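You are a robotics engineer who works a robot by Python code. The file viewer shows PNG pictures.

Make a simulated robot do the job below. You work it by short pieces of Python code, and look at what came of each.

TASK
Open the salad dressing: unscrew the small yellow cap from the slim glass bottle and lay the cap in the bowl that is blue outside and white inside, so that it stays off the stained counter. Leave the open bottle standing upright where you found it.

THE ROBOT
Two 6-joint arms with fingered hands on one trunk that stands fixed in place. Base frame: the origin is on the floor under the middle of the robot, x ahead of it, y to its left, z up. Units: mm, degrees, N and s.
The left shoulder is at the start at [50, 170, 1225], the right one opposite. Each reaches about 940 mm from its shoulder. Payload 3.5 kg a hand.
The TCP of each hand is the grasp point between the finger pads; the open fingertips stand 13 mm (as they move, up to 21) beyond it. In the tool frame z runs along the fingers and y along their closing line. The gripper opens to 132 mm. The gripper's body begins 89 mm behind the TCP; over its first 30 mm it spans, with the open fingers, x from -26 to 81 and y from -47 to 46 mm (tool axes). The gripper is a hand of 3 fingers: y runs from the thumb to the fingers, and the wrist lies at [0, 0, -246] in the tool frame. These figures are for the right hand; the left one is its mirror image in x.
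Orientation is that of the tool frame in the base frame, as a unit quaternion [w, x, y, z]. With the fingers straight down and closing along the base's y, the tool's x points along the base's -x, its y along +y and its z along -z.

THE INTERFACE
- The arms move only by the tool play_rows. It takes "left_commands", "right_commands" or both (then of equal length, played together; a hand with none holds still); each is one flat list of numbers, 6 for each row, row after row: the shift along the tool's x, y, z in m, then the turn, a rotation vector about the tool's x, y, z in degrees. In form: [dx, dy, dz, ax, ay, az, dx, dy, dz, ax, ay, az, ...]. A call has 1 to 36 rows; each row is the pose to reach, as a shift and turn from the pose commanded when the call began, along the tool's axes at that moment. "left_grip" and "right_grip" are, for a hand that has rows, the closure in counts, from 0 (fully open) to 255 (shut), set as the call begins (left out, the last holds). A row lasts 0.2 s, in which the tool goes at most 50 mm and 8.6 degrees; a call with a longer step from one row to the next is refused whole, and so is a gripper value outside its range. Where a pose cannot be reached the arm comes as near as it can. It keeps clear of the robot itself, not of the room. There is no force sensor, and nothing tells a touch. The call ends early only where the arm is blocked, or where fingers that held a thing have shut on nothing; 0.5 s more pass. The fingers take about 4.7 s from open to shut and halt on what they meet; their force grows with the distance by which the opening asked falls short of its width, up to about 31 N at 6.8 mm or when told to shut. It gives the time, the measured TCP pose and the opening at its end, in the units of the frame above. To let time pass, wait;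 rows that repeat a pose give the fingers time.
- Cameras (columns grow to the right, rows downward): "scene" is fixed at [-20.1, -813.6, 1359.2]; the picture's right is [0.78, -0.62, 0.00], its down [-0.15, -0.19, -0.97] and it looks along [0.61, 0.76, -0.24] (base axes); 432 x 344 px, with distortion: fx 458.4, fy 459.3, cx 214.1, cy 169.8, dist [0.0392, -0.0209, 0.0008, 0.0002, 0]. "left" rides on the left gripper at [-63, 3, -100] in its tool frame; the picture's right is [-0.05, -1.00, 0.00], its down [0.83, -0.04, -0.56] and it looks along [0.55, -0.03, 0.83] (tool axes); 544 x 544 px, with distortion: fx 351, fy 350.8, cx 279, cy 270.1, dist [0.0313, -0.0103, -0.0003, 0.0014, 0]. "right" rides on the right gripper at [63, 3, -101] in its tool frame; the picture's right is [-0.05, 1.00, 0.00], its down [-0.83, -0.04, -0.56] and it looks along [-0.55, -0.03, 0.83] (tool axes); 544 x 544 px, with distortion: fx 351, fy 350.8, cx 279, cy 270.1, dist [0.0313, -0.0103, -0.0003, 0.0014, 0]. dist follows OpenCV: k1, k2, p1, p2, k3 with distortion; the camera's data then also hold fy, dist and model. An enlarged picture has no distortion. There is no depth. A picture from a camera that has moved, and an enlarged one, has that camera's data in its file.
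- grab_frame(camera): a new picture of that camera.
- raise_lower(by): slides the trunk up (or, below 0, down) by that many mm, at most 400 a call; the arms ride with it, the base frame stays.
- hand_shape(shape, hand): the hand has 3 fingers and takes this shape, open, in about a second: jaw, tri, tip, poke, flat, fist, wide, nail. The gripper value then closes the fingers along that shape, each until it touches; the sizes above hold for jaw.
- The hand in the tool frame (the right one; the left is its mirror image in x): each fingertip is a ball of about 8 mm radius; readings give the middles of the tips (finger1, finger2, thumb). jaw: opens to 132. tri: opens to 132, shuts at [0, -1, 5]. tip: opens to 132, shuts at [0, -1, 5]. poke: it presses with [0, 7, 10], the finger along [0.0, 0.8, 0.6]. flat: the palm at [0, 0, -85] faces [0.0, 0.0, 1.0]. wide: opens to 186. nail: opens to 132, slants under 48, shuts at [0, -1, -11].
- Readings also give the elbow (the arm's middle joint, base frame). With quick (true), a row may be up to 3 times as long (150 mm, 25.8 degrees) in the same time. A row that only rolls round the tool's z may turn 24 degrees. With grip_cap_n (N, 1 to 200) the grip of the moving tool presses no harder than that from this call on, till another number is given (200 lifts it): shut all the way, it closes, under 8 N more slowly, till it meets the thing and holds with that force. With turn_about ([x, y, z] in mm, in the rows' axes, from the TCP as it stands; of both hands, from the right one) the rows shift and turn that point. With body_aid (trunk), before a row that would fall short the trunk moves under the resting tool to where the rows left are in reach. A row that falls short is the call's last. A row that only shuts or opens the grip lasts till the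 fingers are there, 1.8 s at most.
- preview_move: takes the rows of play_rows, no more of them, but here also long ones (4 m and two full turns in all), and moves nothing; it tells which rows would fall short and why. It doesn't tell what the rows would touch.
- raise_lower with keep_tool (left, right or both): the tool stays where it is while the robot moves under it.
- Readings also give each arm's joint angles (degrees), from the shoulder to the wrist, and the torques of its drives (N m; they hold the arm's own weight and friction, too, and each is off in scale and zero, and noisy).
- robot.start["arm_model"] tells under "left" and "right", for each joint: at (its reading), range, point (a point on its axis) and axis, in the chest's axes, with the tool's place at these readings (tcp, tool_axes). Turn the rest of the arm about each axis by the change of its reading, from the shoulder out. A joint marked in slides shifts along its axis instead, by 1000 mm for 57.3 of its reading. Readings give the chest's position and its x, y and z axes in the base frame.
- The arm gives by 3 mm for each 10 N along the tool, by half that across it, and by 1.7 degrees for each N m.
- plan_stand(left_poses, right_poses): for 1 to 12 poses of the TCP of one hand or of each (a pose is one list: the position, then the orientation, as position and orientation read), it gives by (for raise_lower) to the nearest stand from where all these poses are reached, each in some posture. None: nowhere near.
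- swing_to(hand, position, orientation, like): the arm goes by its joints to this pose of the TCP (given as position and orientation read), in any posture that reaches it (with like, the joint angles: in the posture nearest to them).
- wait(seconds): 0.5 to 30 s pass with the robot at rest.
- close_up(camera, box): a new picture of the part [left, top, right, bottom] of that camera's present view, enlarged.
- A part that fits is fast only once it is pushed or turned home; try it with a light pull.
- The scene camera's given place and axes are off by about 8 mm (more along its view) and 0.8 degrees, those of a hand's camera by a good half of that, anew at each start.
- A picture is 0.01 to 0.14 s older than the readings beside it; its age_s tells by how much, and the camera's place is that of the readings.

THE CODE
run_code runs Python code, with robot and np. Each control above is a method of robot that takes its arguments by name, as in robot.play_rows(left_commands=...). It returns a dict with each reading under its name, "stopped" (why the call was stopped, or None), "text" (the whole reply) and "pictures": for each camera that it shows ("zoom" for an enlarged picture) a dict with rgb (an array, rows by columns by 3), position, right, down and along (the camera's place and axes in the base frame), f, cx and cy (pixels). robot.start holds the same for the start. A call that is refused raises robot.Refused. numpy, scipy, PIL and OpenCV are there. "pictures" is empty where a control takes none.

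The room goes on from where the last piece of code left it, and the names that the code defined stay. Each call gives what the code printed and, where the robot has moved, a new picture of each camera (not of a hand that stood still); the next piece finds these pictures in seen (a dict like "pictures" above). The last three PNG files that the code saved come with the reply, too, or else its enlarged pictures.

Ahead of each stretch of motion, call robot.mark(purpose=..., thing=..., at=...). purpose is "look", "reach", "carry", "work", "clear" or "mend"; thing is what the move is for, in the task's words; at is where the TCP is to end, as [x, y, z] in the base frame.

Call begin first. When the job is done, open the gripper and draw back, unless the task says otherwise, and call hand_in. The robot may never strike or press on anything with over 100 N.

Request:
begin()

```text
The code runs in /workdir/runs/start0.
clock: 0.0
left_position: [622.9, 262.2, 1253.0]
left_orientation: [0.003, -0.001, 1.0, 0.0]
left_finger_gap: 131.9
left_shape: jaw
left_fingertips: [[-12.0, 74.5, 5.8], [11.6, 74.1, 5.0], [-0.5, -75.3, 4.3]]
left_joint angles: [9.2, 115.5, 0.0, 12.6, 0.0, -115.2, 80.8]
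left_joint torques: [0.08, 10.65, 0.55, 15.09, 0.1, 0.09, 0.07]
left_elbow: [530.3, 248.6, 1457.1]
right_position: [548.6, -256.7, 1189.2]
right_orientation: [0.0, 0.0, 1.0, 0.0]
right_finger_gap: 132.3
right_shape: jaw
right_fingertips: [[12.0, 74.1, 4.9], [-11.8, 74.2, 5.4], [0.1, -75.3, 3.3]]
right_joint angles: [9.9, 112.7, 0.0, 7.4, 0.0, -112.7, -99.9]
right_joint torques: [-0.57, 12.02, 0.77, 10.02, 0.08, -0.22, 0.03]
right_elbow: [458.4, -238.4, 1396.9]
trunk travel left (down, up): [-710.0, 0.0]
chest position: [-0.4, 0.6, 1224.5]
chest axes: [[1.0, 0.0, -0.0002], [0.0, 1.0, 0.0], [0.0002, 0.0, 1.0]]
at 0 s; pictures: scene, right, left
```

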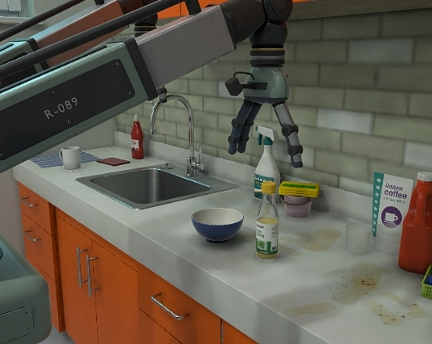

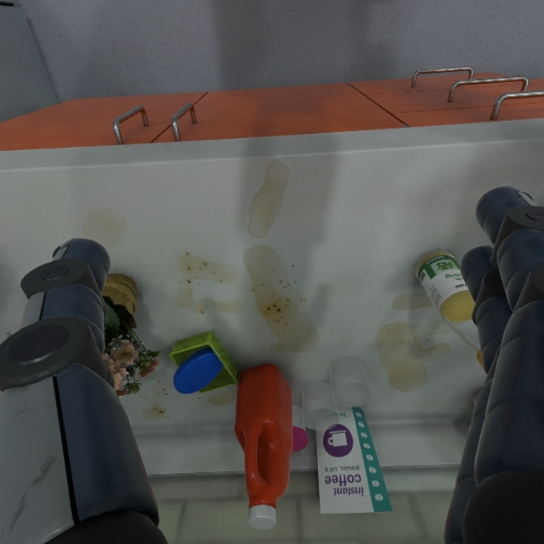

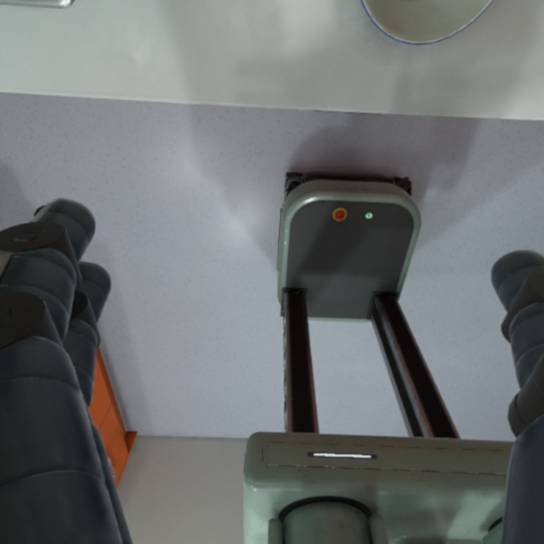

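```python
import json
s=robot.start
print(s.keys())
print(json.dumps(s['arm_model'],default=lambda o:o.tolist()))
for k,p in s['pictures'].items():
    print(k,{a:b for a,b in p.items() if a!='rgb'})
z=robot.close_up(camera='scene',box=[180,160,310,270])
print(z['text'])
print({a:b for a,b in z['pictures']['zoom'].items() if a!='rgb'})
print(z['pictures']['zoom']['rgb'].shape)
```

```text
dict_keys(['stopped', 'text', 'clock', 'left_position', 'left_orientation', 'left_finger_gap', 'left_shape', 'left_fingertips', 'left_joint angles', 'left_joint torques', 'left_elbow', 'right_position', 'right_orientation', 'right_finger_gap', 'right_shape', 'right_fingertips', 'right_joint angles', 'right_joint torques', 'right_elbow', 'trunk travel left (down, up)', 'chest position', 'chest axes', 'pictures', 'arm_model'])
{"left": {"at": [9.19, 115.47, 0.01, 12.64, 0.0, -115.17, 80.8], "range": [[-107.0, 107.0], [38.0, 138.0], [0.0, 0.0], [0.0, 16.0], [-164.0, 164.0], [-115.0, 115.0], [-172.0, 172.0]], "point": [[49.8, 170.0, -129.3], [49.7, 170.0, 0.7], [317.1, 213.3, 129.8], [531.5, 248.0, 233.3], [531.5, 248.0, 233.3], [620.6, 262.4, 276.3], [621.0, 262.4, 211.3]], "axis": [[-0.0002, 0.0, 1.0], [0.1598, -0.9872, 0.0], [0.0, 0.0, 0.0], [0.8911, 0.1442, 0.4302], [-0.8911, -0.1442, -0.4302], [0.1598, -0.9872, 0.0], [-0.0054, -0.0009, 1.0]], "slides": [false, false, false, true, false, false, false], "tcp": [621.9, 262.6, 30.0], "tool_axes": [[-1.0, 0.0001, -0.0054], [0.0, 1.0, 0.0009], [0.0054, 0.0009, -1.0]]}, "right": {"at": [9.93, 112.7, 0.0, 7.39, 0.0, -112.7, -99.93], "range": [[-107.0, 107.0], [38.0, 138.0], [0.0, 0.0], [0.0, 16.0], [-164.0, 164.0], [-115.0, 115.0], [-172.0, 172.0]], "point": [[49.8, -170.0, -129.3], [49.7, -170.0, 0.7], [322.3, -217.8, 116.6], [457.8, -241.5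, 174.1], [457.8, -241.5, 174.1], [548.6, -257.4, 212.7], [548.6, -257.4, 147.7]], "axis": [[0.0002, 0.0, -1.0], [-0.1725, -0.985, -0.0001], [0.0, 0.0, 0.0], [0.9086, -0.1591, 0.3861], [0.9086, -0.1591, 0.3861], [-0.1725, -0.985, 0.0], [0.0002, 0.0, -1.0]], "slides": [false, false, false, true, false, false, false], "tcp": [548.7, -257.4, -33.6], "tool_axes": [[-1.0, 0.0, -0.0002], [0.0, 1.0, 0.0], [0.0002, 0.0, -1.0]]}}
scene {'position': array([ -20.1, -813.6, 1359.2]), 'right': array([ 0.7812, -0.6243,  0.    ]), 'down': array([-0.1496, -0.1872, -0.9709]), 'along': array([ 0.6061,  0.7584, -0.2396]), 'f': 458.4, 'cx': 214.1, 'cy': 169.8, 'fy': 459.3, 'dist': array([ 0.0392, -0.0209,  0.0008,  0.0002,  0.    ]), 'model': 'radial', 'age_s': 0.014}
right {'position': array([ 487.6, -253.2, 1289.6]), 'right': array([5.000e-02, 9.988e-01, 1.000e-04]), 'down': array([ 0.8309, -0.0417,  0.5548]), 'along': array([ 0.5541, -0.0277, -0.8319]), 'f': 351.0, 'cx': 279.0, 'cy': 270.1, 'fy': 350.8, 'dist': array([ 0.0313, -0.0103, -0.0003,  0.0014,  0.    ]), 'model': 'radial', 'age_s': 0.035}
left {'position': array([ 684.3,  265. , 1353.4]), 'right': array([ 0.0525, -0.9987,  0.    ]), 'down': array([-0.8339, -0.0438,  0.5502]), 'along': array([-0.5495, -0.0289, -0.835 ]), 'f': 351.0, 'cx': 279.0, 'cy': 270.1, 'fy': 350.8, 'dist': array([ 0.0313, -0.0103, -0.0003,  0.0014,  0.    ]), 'model': 'radial', 'age_s': 0.035}
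3.13 times; it has an f, cx and cy of its own
{'position': array([ -20.1, -813.6, 1359.2]), 'right': array([ 0.7812, -0.6243,  0.    ]), 'down': array([-0.1496, -0.1872, -0.9709]), 'along': array([ 0.6061,  0.7584, -0.2396]), 'f': 1435.2, 'cx': 119.3, 'cy': 30.6, 'age_s': 0.014}
(343, 432, 3)
at 0 s; pictures: 002_zoom.png
```

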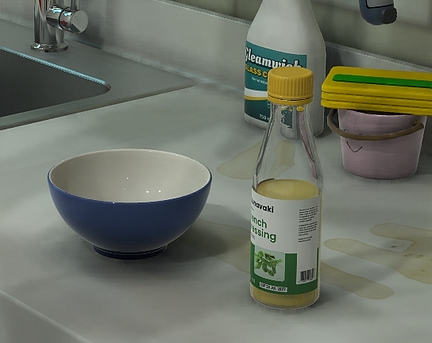

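```python
from PIL import Image
import cv2
def save(p,name,scale=1):
    im=Image.fromarray(p['rgb'] if isinstance(p,dict) else p)
    if scale!=1: im=im.resize((int(im.width*scale),int(im.height*scale)),Image.BICUBIC)
    im.save(name)
def zoom(cam,box,name,scale=2):
    z=robot.close_up(camera=cam,box=box)['pictures']['zoom']
    save(z,name,scale)
    print(name,z['rgb'].shape,z['f'],z['cx'],z['cy'])
    return z
zs0=z['pictures']['zoom']
zs1=zoom('scene',[220,175,320,265],'zs1.png')
zr1=zoom('right',[390,235,530,385],'zr1.png')
zl1=zoom('left',[345,0,505,130],'zl1.png')
```

```text
zs1.png (343, 432, 3) 1754.1 2.6 -19.8
zr1.png (544, 544, 3) 1279.5 -379.2 127.4
zl1.png (544, 544, 3) 1212.5 -223.4 959.7
at 0 s; pictures: zs1.png, zr1.png, zl1.png
```

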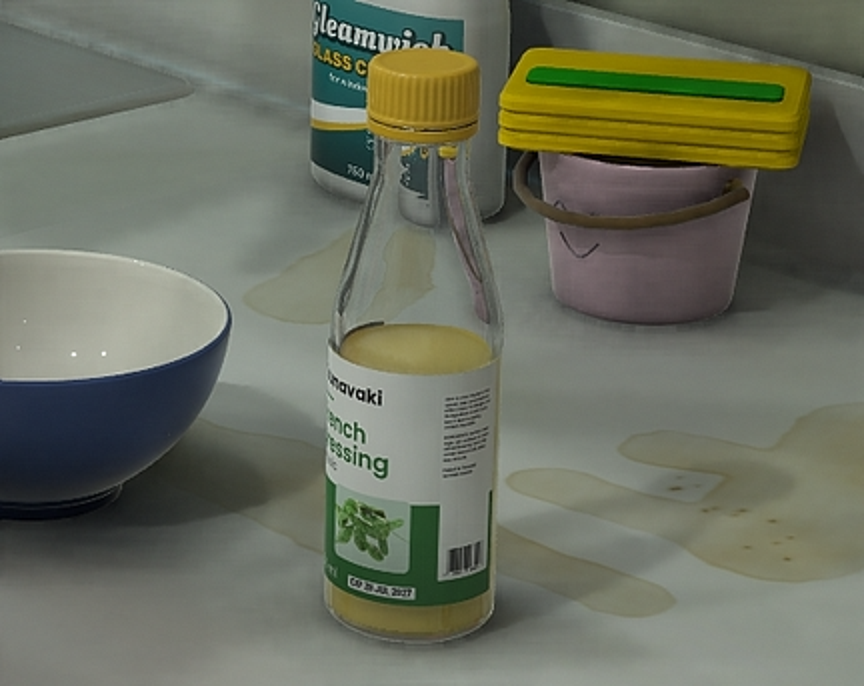

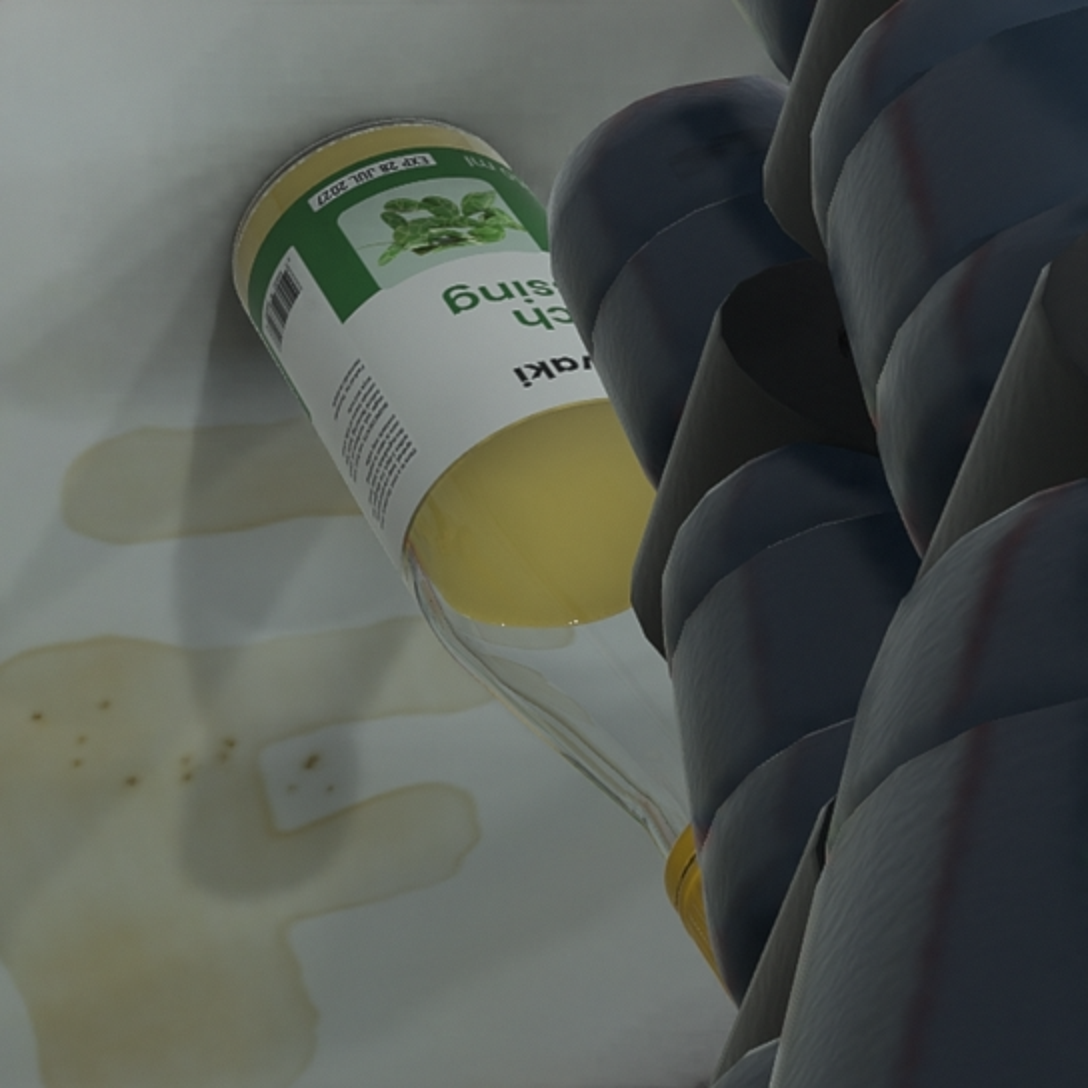

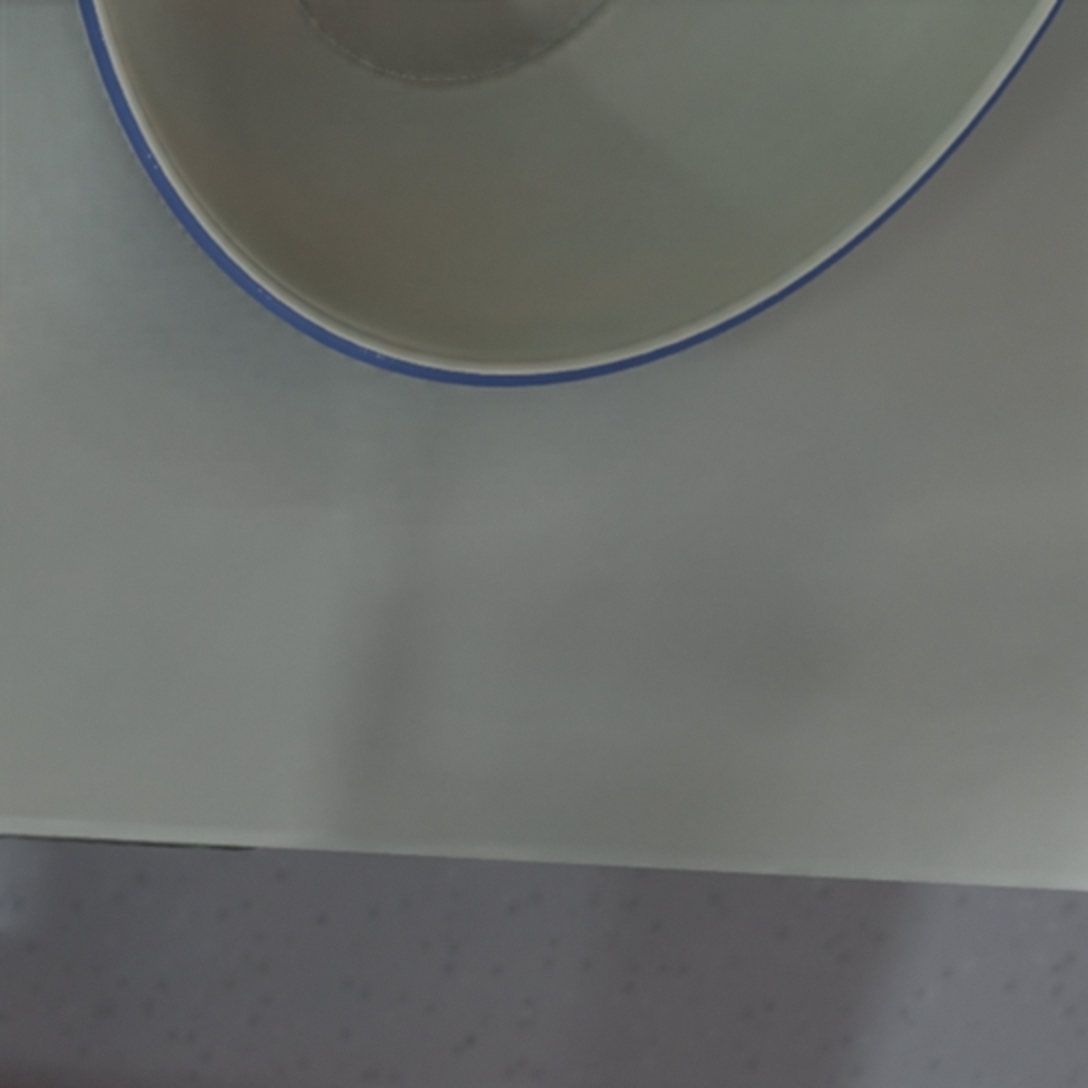

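```python
from scipy.spatial.transform import Rotation as Rot
np.set_printoptions(precision=2,suppress=True,linewidth=160)
def ray(p,u,v):
    fy=p.get('fy',p['f'])
    if 'dist' in p:
        K=np.array([[p['f'],0,p['cx']],[0,fy,p['cy']],[0,0,1.]])
        x,y=cv2.undistortPoints(np.array([[[u,v]]],float),K,np.array(p['dist'],float))[0,0]
    else:
        x=(u-p['cx'])/p['f'];y=(v-p['cy'])/fy
    d=np.array(p['along'])+x*np.array(p['right'])+y*np.array(p['down'])
    return np.array(p['position'],float),d/np.linalg.norm(d)
def proj(p,X):
    X=np.atleast_2d(X)-p['position']
    c=np.stack([X@p['right'],X@p['down'],X@p['along']],1)
    fy=p.get('fy',p['f'])
    K=np.array([[p['f'],0,p['cx']],[0,fy,p['cy']],[0,0,1.]])
    return cv2.projectPoints(c,np.zeros(3),np.zeros(3),K,np.array(p.get('dist',np.zeros(5)),float))[0][:,0]
def tri(*rays):
    A=np.zeros((3,3));b=np.zeros(3)
    for o,d in rays:
        M=np.eye(3)-np.outer(d,d);A+=M;b+=M@o
    X=np.linalg.solve(A,b)
    return X,[float(np.linalg.norm(np.cross(X-o,d))) for o,d in rays]
def atz(r,z):
    o,d=r;return o+d*(z-o[2])/d[2]
def r2(p,u,v,s=2): return ray(p,(u+.5)/s-.5,(v+.5)/s-.5)
for n,a,b in [('speck',(677,488),(311,762)),('exp',(415,594),(313,204)),('i',(380,398),(518,374)),('g',(381,468),(457,298)),('tip',(620,447),(470,815)),('tip2',(673,600),(65,500))]:
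    print(n,tri(r2(zs1,*a),r2(zr1,*b)))
P=robot.start['pictures']
print('coffee',tri(ray(P['scene'],391,217),ray(P['right'],338,440)))
print('jugcap',tri(ray(P['scene'],425,175),ray(P['right'],262,517)))
for zc in (880,900,920):
    print(zc,'bottom front',atz(r2(zs1,409,645),zc),'counter edge',atz(ray(P['right'],200,142),zc),atz(ray(P['right'],500,122),zc),atz(ray(P['left'],200,104),zc),atz(ray(P['left'],500,118),zc))
print(proj(P['scene'],np.array([[548.6,-256.7-75,1186],[548.6-12,-256.7+74,1184],[548.6+12,-256.7+74,1184]])))
save(P['scene'],'sc.png',3)
save(P['right'],'ri.png',2)
```

```text
speck (array([923.53, -27.98, 863.43]), [0.5115959161021637, 0.5115959161020908])
exp (array([756.52, -61.86, 880.23]), [2.5589873232094598, 2.558987323209687])
i (array([746.08, -53.88, 949.01]), [2.740151422306729, 2.7401514223068206])
g (array([747.9 , -53.61, 924.18]), [2.8944051627168728, 2.8944051627169722])
tip (array([941.43,  13.35, 862.81]), [2.2912661392892533, 2.2912661392893066])
tip2 (array([841.74, -95.72, 865.49]), [0.3740536476804571, 0.3740536476803694])
coffee (array([1109.74, -177.69,  926.93]), [2.6636294547921766, 2.6636294547922024])
jugcap (array([1017.49, -303.28, 1084.74]), [4.184408305162194, 4.184408305162317])
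880 bottom front [724.78 -87.27 880.  ] counter edge [ 583.12 -346.93  880.  ] [580.14 -18.87 880.  ] [610.98 358.16 880.  ] [612.86 -13.   880.  ]
900 bottom front [ 693.69 -117.59  900.  ] counter edge [ 578.46 -342.35  900.  ] [575.62 -30.31 900.  ] [614.08 354.22 900.  ] [615.88  -1.25 900.  ]
920 bottom front [ 662.6 -147.9  920. ] counter edge [ 573.79 -337.78  920.  ] [571.1  -41.75 920.  ] [617.18 350.28 920.  ] [618.89  10.49 920.  ]
[[301.69 165.45]
 [236.02 153.05]
 [245.51 151.44]]
at 0 s; pictures: sc.png, ri.png
```

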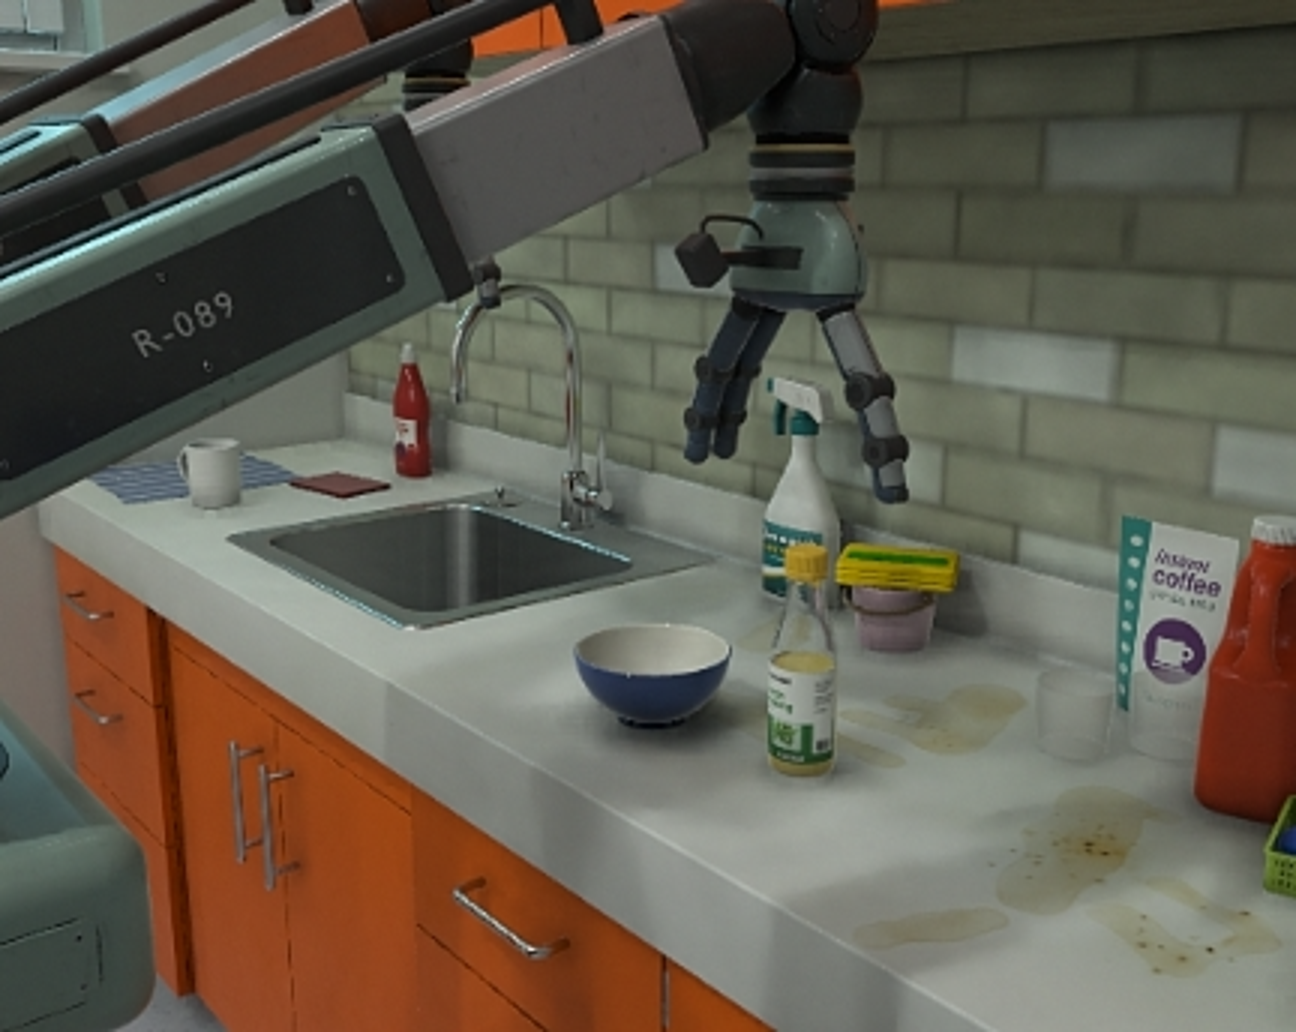

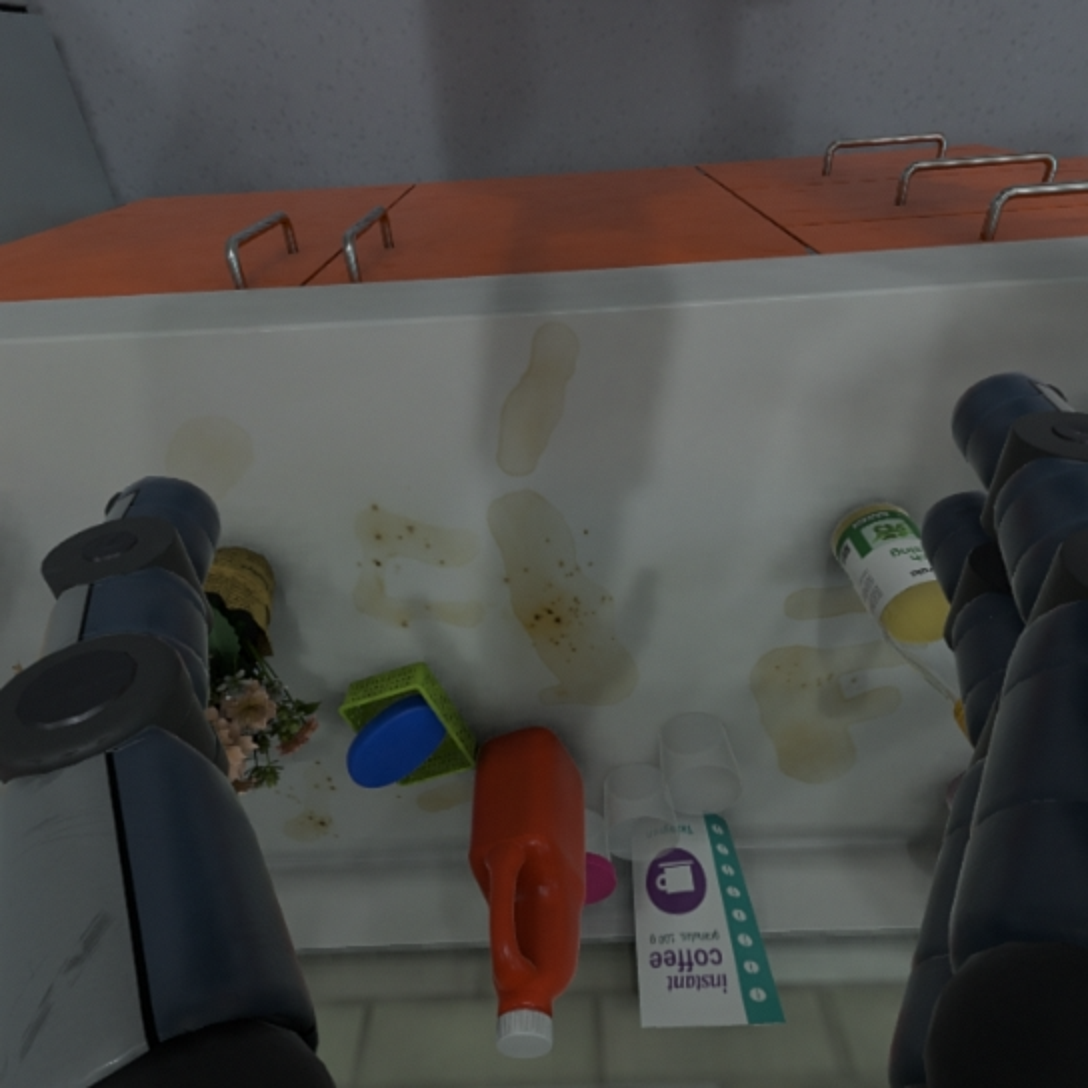

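```python
zs2=zoom('scene',[218,95,318,175],'zs2.png',3)
zs3=zoom('scene',[180,195,256,255],'zs3.png',3)
zs4=zoom('scene',[280,240,432,344],'zs4.png',3)
```

```text
zs2.png (343, 432, 3) 1969.4 -15.2 320.6
zs3.png (343, 432, 3) 2608.6 193.7 -141.7
zs4.png (343, 432, 3) 1316.2 -188.1 -155.3
at 0 s; pictures: zs2.png, zs3.png, zs4.png
```

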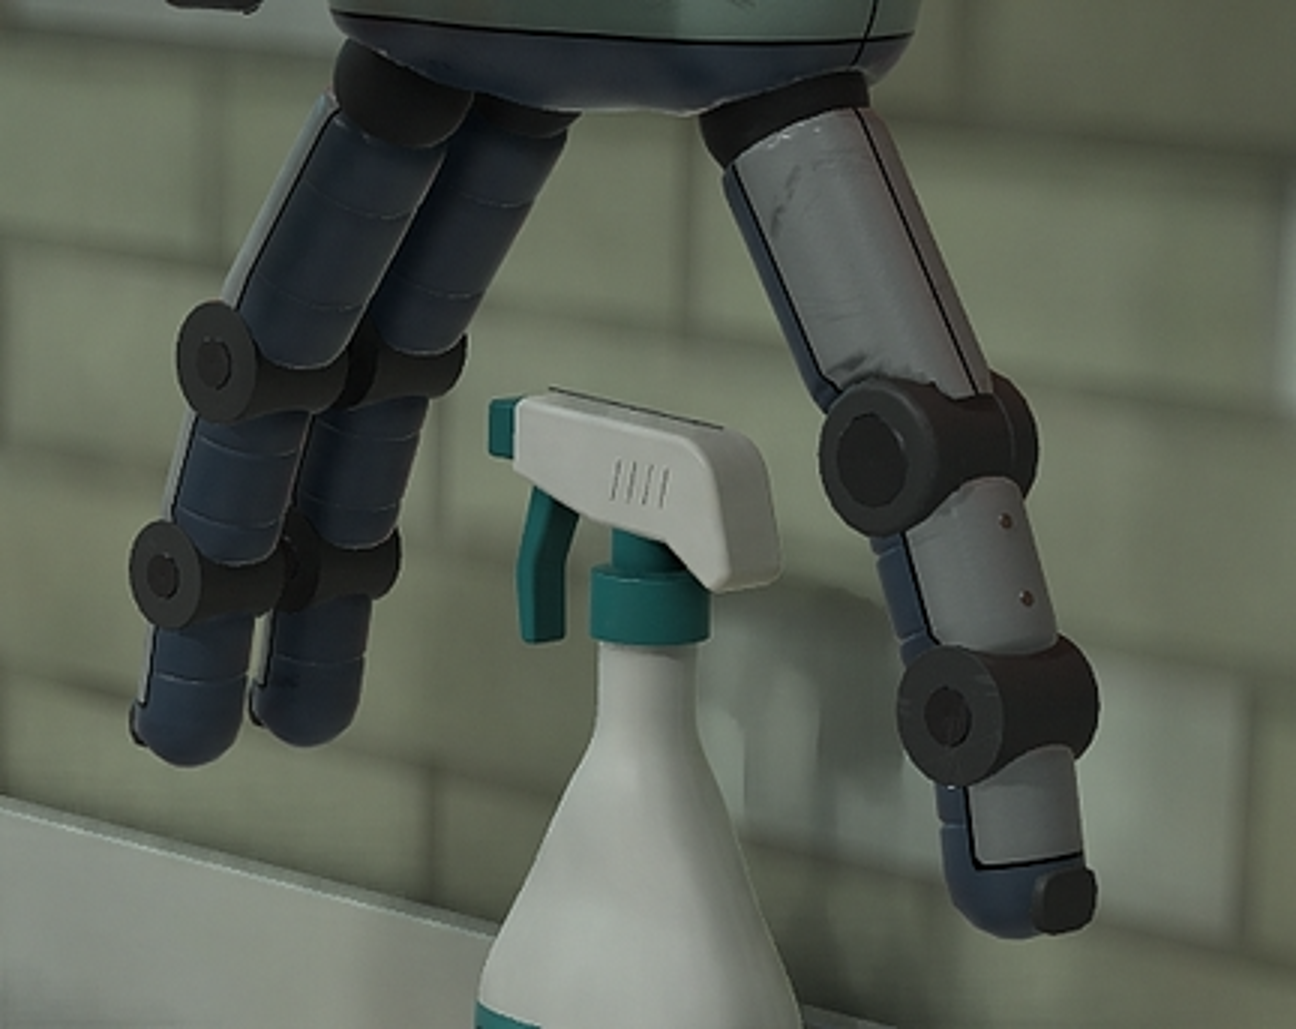

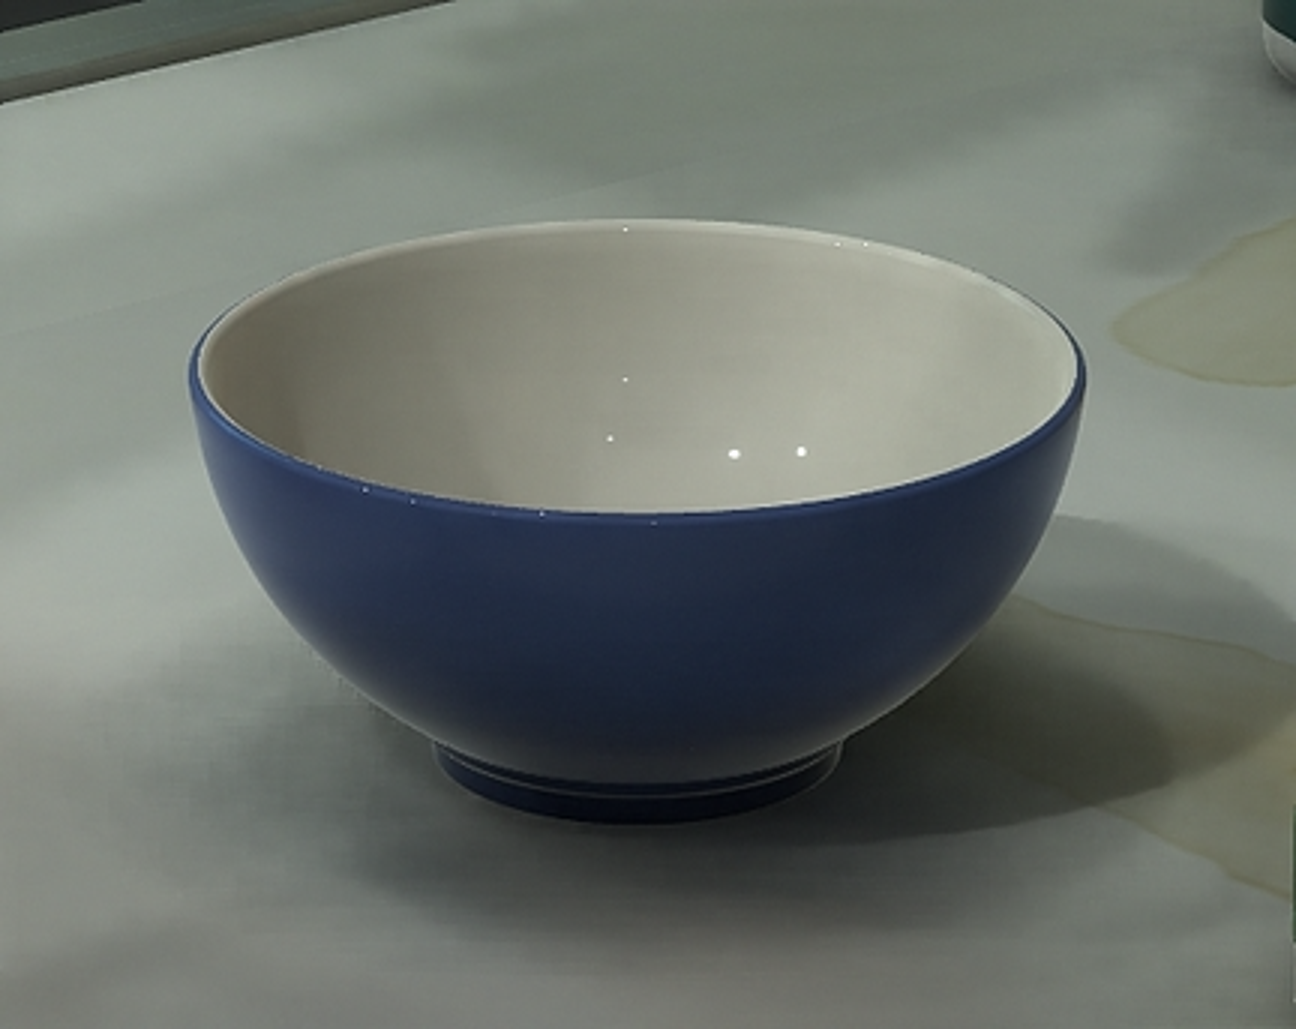

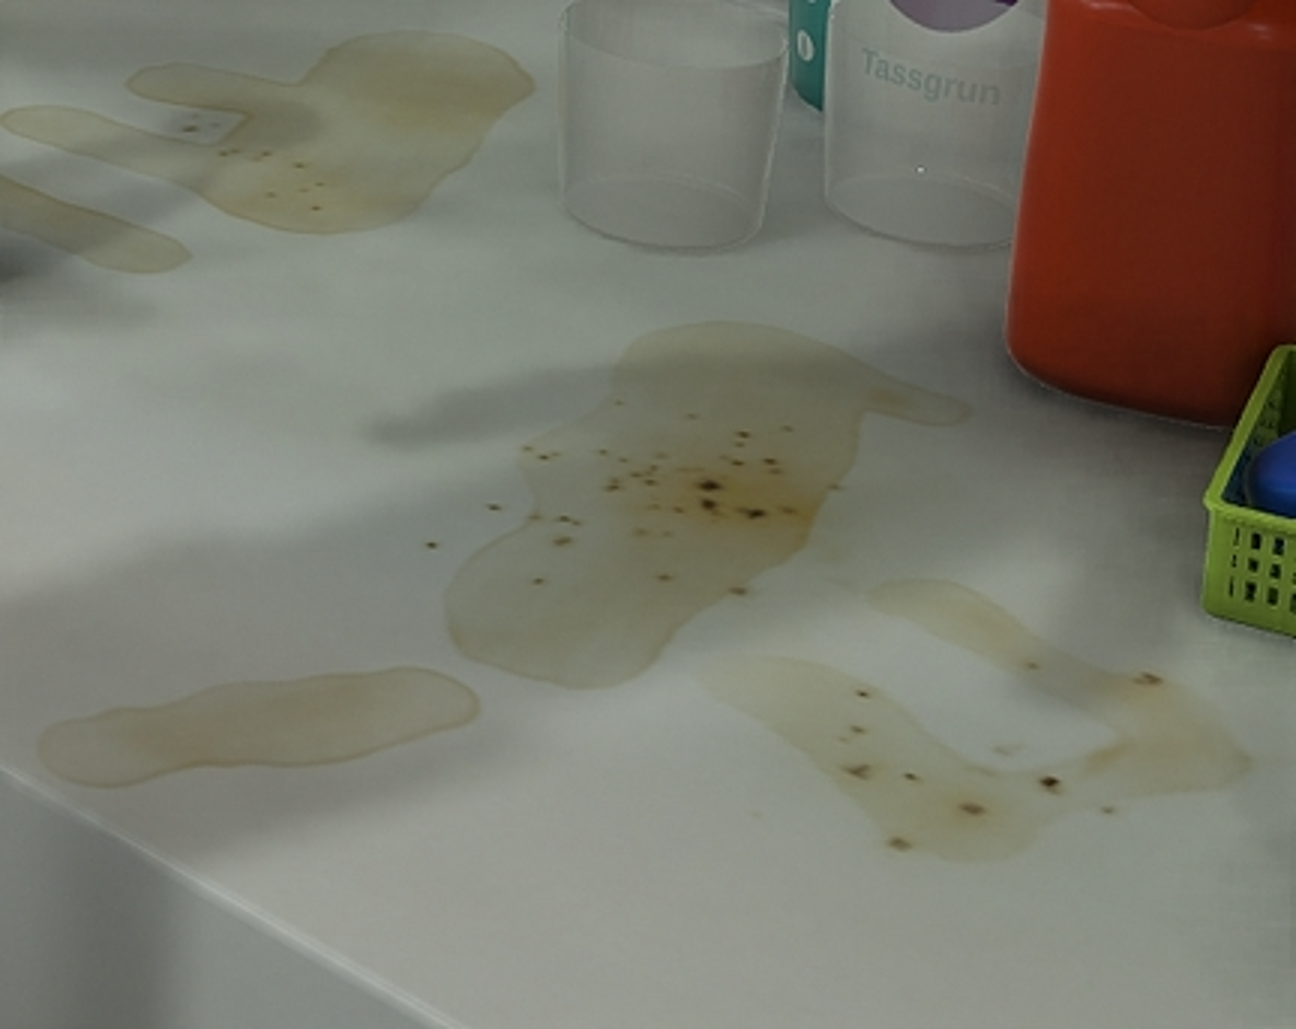

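```python
zr2=zoom('right',[170,225,320,360],'zr2.png',2)
zr3=zoom('right',[440,170,544,300],'zr3.png',1)
zr4=zoom('right',[30,215,134,319],'zr4.png',1)
zl3=zoom('left',[15,185,135,315],'zl3.png',1)
zl4=zoom('left',[440,220,544,324],'zl4.png',1)
save(np.vstack([np.hstack([zr4['rgb'],zr3['rgb']]),np.hstack([zl3['rgb'],zl4['rgb']])]),'tips.png')
save(zr2,'zr2b.png',2)
```

```text
zr2.png (544, 544, 3) 1274.6 395.2 190.7
zr3.png (544, 544, 3) 1480.6 -613.5 418.4
zr4.png (544, 544, 3) 1844.0 1298.9 288.0
zl3.png (544, 544, 3) 1475.0 1121.7 355.7
zl4.png (544, 544, 3) 1849.8 -835.3 261.7
at 0 s; pictures: zl4.png, tips.png, zr2b.png
```

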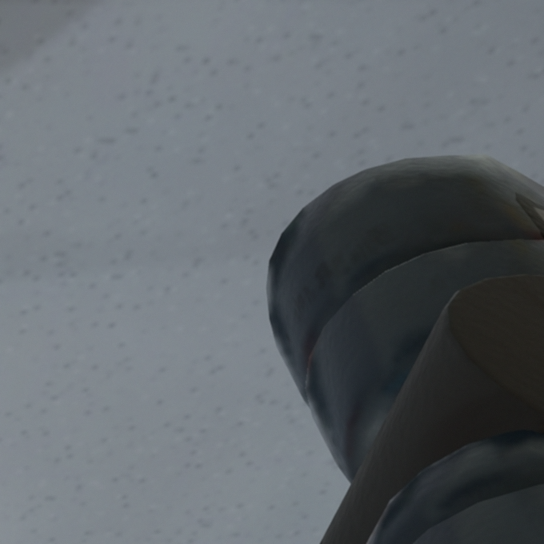

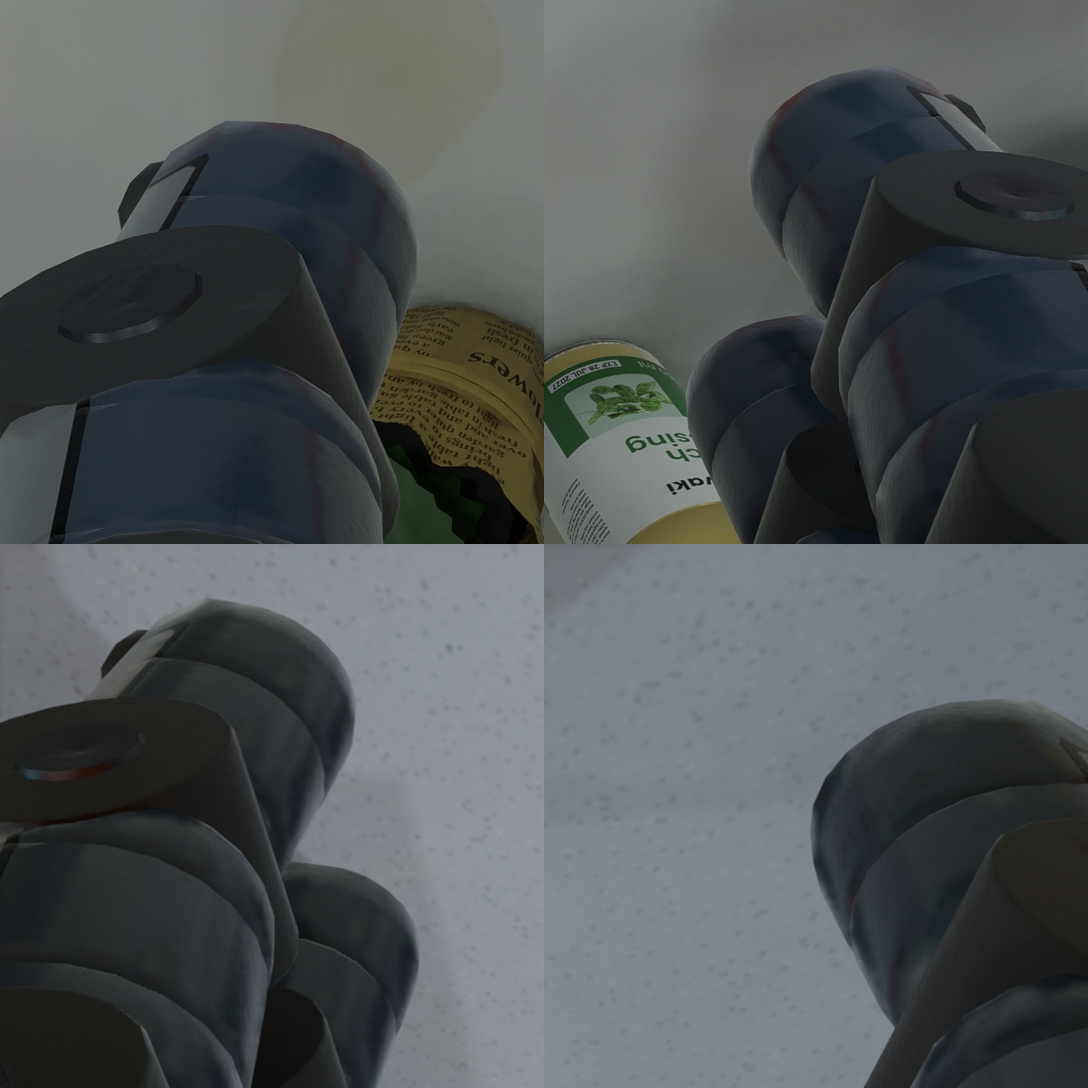

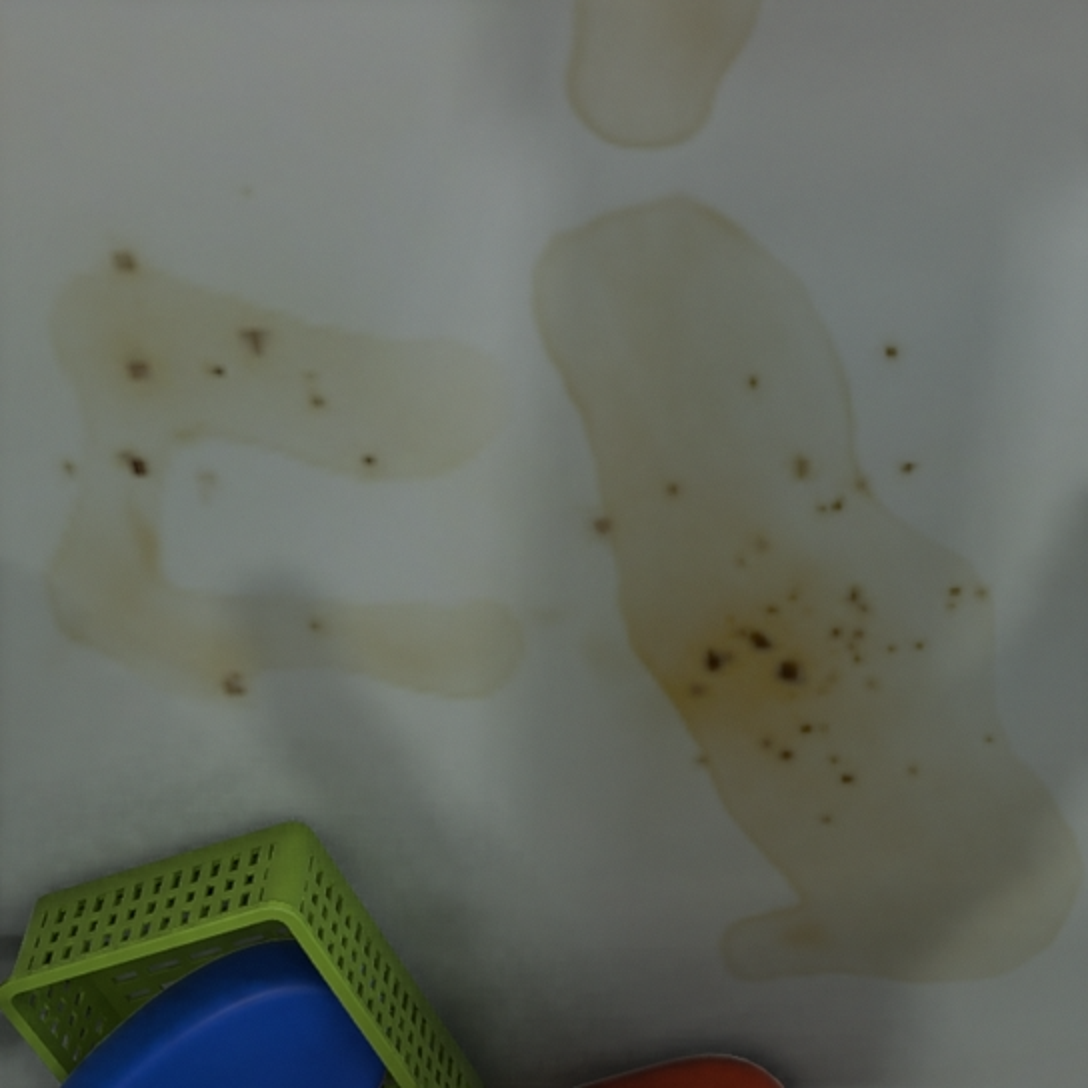

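```python
from scipy.optimize import least_squares
def Rq(q): return Rot.from_quat([q[1],q[2],q[3],q[0]]).as_matrix()
def qR(R):
    q=Rot.from_matrix(R).as_quat();return [q[3],q[0],q[1],q[2]]
def tips(r,h):
    R=Rq(r[h+'_orientation']);return np.array(r[h+'_position'])+np.array(r[h+'_fingertips'])@R.T
def nrm(p,u,v,s=1):
    o,d=r2(p,u,v,s);M=np.array([p['right'],p['down'],p['along']]);c=np.linalg.solve(M.T,d);return c[:2]/c[2]
def cam(p,c):
    M=np.array([p['right'],p['down'],p['along']]).T
    return np.array(p['position'])+M@c[:3], M@Rot.from_rotvec(np.radians(c[3:])).as_matrix()
def cray(p,c,n):
    o,M=cam(p,c);d=M@np.array([n[0],n[1],1]);return o,d/np.linalg.norm(d)
def cproj(p,c,X):
    o,M=cam(p,c);k=(X-o)@M;return k[...,:2]/k[...,2:]
def O(cn,p,u,v,s=1,sig=1.): return (cn,p,nrm(p,u,v,s),sig/p['f'])
LM={} # name:(onplane,[obs])
for n,a,b in [('a',(899,843),(124,261)),('b',(971,808),(138,370)),('c',(1049,782),(138,466)),('d',(863,693),(369,460)),('e',(1147,679),(234,684)),('f',(431,545),(891,351)),('g',(494,507),(908,467)),('h',(709,485),(789,670)),('i',(743,435),(847,778)),('j',(738,591),(603,525))]:
    LM[n]=(True,[O('scene',zs4,*a,3,.6),O('right',zr2,*b,2,.6)])
for n,a,b in [('k',(189,128),(311,762)),('l',(316,208),(37,717)),('m',(300,165),(131,781)),('n',(271,195),(104,705))]:
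    LM[n]=(True,[O('scene',zs4,*a,3,.6),O('right',zr1,*b,2,.6)])
for n,a,b in [('exp',(415,594),(313,204)),('li',(380,398),(518,374)),('lg',(381,468),(457,298))]:
    LM[n]=(False,[O('scene',zs1,*a,2,1.5),O('right',zr1,*b,2,1.5)])
tr=tips(s,'right');tl=tips(s,'left')
KN=[(tr[0],O('scene',zs2,188,715,3,2)),(tr[1],O('scene',zs2,307,696,3,2)),(tr[2],O('scene',zs2,1015,869,3,2))]
# tangent rays to the fingertip balls
TG=[(tr[0],8,O('right',zr3,750-544,175)),(tr[0],8,O('right',zr3,790-544,100)),(tr[0],8,O('right',zr3,870-544,68)),
    (tr[1],8,O('right',zr3,687-544,395)),(tr[1],8,O('right',zr3,720-544,338)),(tr[1],8,O('right',zr3,790-544,315)),
    (tr[2],9,O('right',zr4,417,250)),(tr[2],9,O('right',zr4,375,163)),(tr[2],9,O('right',zr4,270,122)),
    (tl[0],8,O('left',zl3,355,715-544)),(tl[0],8,O('left',zl3,315,635-544)),(tl[0],8,O('left',zl3,230,601-544)),
    (tl[1],8,O('left',zl3,418,955-544)),(tl[1],8,O('left',zl3,385,888-544)),(tl[1],8,O('left',zl3,315,864-544)),
    (tl[2],9,O('left',zl4,267,285)),(tl[2],9,O('left',zl4,320,193)),(tl[2],9,O('left',zl4,440,156))]
RIM=[O('scene',zs3,u,v,3) for u,v in [(197,368),(1078,368),(640,513),(640,219),(300,460),(950,472),(330,264),(950,260)]]+[O('left',zl1,u,v,2) for u,v in [(95,5),(160,160),(270,290),(500,374),(750,305),(920,180),(1053,5)]]
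# bottle silhouette
BS=[O('scene',zs1,u,v,2) for u,v in [(328,360),(324,590),(503,360),(496,595)]]+[O('right',zr1,u,v,2) for u,v in [(238,296),(402,570)]]
def BA(verbose=True):
    names=list(LM)
    X0=[tri(*[cray(p,np.zeros(6),n) for _,p,n,_ in LM[k][1]])[0] for k in names]
    x0=np.concatenate([np.zeros(18),[863],[750,130,925,70],[770,-40,29],np.ravel(X0)])
    def un(x): return {'scene':x[:6],'right':x[6:12],'left':x[12:18]}
    def f(x):
        C=un(x);r=[x[:6]/[5,5,10,.5,.5,.5],x[6:12]/[3,3,3,.3,.3,.3],x[12:18]/[3,3,3,.3,.3,.3]]
        L=x[26:].reshape(-1,3)
        for k,X in zip(names,L):
            if LM[k][0]: r.append([(X[2]-x[18])/.2])
            for cn,p,n,sg in LM[k][1]: r.append((cproj(p,C[cn],X)-n)/sg)
        for X,(cn,p,n,sg) in KN: r.append((cproj(p,C[cn],X)-n)/sg)
        for X,rad,(cn,p,n,sg) in TG:
            o,d=cray(p,C[cn],n);r.append([(np.linalg.norm(np.cross(X-o,d))-rad)/.7])
        for cn,p,n,sg in RIM:
            o,d=cray(p,C[cn],n);Y=atz((o,d),x[21]);r.append([(np.linalg.norm(Y[:2]-x[19:21])-x[22])/(1 if cn=='scene' else .5)])
        for cn,p,n,sg in BS:
            o,d=cray(p,C[cn],n);h=d[:2]/np.linalg.norm(d[:2]);e=x[23:25]-o[:2];r.append([(abs(h[0]*e[1]-h[1]*e[0])-x[25])/.5])
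        return np.concatenate(r)
    so=least_squares(f,x0);x=so.x
    sd=np.sqrt(np.diag(np.linalg.inv(so.jac.T@so.jac)))
    if verbose:
        print('cost',2*so.cost,len(so.fun)-len(x),'max',np.abs(so.fun).max());print(un(x));print('zc',x[18],sd[18],'bowl',x[19:23],sd[19:23],'bottle',x[23:26],sd[23:26])
    return un(x),x,dict(zip(names,x[26:].reshape(-1,3)))
C,xs,L=BA()
print(L)
def cr(cn,p,u,v,s=1): return cray(p,C[cn],nrm(p,u,v,s))
def onaxis(r,xy,off=0):
    o,d=r;h=np.linalg.norm(d[:2]);t=((np.array(xy)-o[:2])@d[:2]/h+off)/h;return o+t*d
B=xs[23:25]
for n,uv,off in [('cap top',(425,60),0),('capL',(368,95),0),('capR',(481,95),0),('cap bottom front',(423,131),-18),('ring bottom front',(423,143),-18),('label top front',(415,376),-29),('label bot front',(410,606),-29),('bottom',(409,645),-27),('shoulder L',(331,320),0),('neck L',(376,150),0)]:
    print(n,onaxis(cr('scene',zs1,*uv,2),B,off))
print('edge',atz(cr('left',P['left'],200,104),xs[18]),atz(cr('left',P['left'],500,118),xs[18]),atz(cr('scene',zs4,200,883,3),xs[18]))
```

```text
cost 174.52617464790578 68 max 5.471410361154049
{'scene': array([ 2.21,  7.34, -2.99,  0.2 ,  0.39,  0.07]), 'right': array([-3.3 , -1.31, -7.52, -0.31, -0.08,  0.77]), 'left': array([ 1.24, -3.24, -8.4 , -0.88, -0.83,  1.2 ])}
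zc 851.8336777549143 2.862104802413456 bowl [754.37 121.93 924.25  72.51] [1.5  1.35 1.38 0.4 ] bottle [793.81 -33.97  29.41] [3.72 3.03 0.36]
{'a': array([ 742.29, -405.  ,  851.86]), 'b': array([ 768.67, -407.54,  851.87]), 'c': array([ 793.2 , -412.72,  851.82]), 'd': array([ 795.  , -363.24,  851.83]), 'e': array([ 855.17, -403.48,  851.84]), 'f': array([ 774.47, -250.65,  851.82]), 'g': array([ 804.52, -248.22,  851.82]), 'h': array([ 859.64, -277.26,  851.84]), 'i': array([ 893.47, -265.76,  851.81]), 'j': array([ 815.67, -315.12,  851.81]), 'k': array([945.65, -22.86, 851.86]), 'l': array([926.07, -90.96, 851.83]), 'm': array([949.29, -65.68, 851.83]), 'n': array([923.18, -75.44, 851.83]), 'exp': array([770.14, -58.92, 870.63]), 'li': array([761.49, -49.07, 939.31]), 'lg': array([762.6 , -49.52, 914.57])}
cap top [ 793.85  -34.02 1046.15]
capL [ 780.81  -20.9  1033.53]
capR [ 806.65  -47.76 1034.84]
cap bottom front [ 780.91  -46.53 1026.9 ]
ring bottom front [ 780.99  -46.61 1022.8 ]
label top front [772.81 -53.98 945.8 ]
label bot front [773.23 -54.41 863.95]
bottom [774.71 -53.06 848.89]
shoulder L [773.2  -13.64 954.13]
neck L [ 783.04  -23.09 1014.51]
edge [607.8  366.01 851.83] [599.64 -32.31 851.83] [ 606.41 -315.39  851.83]
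at 0 s; pictures: none, as the robot has not moved
```

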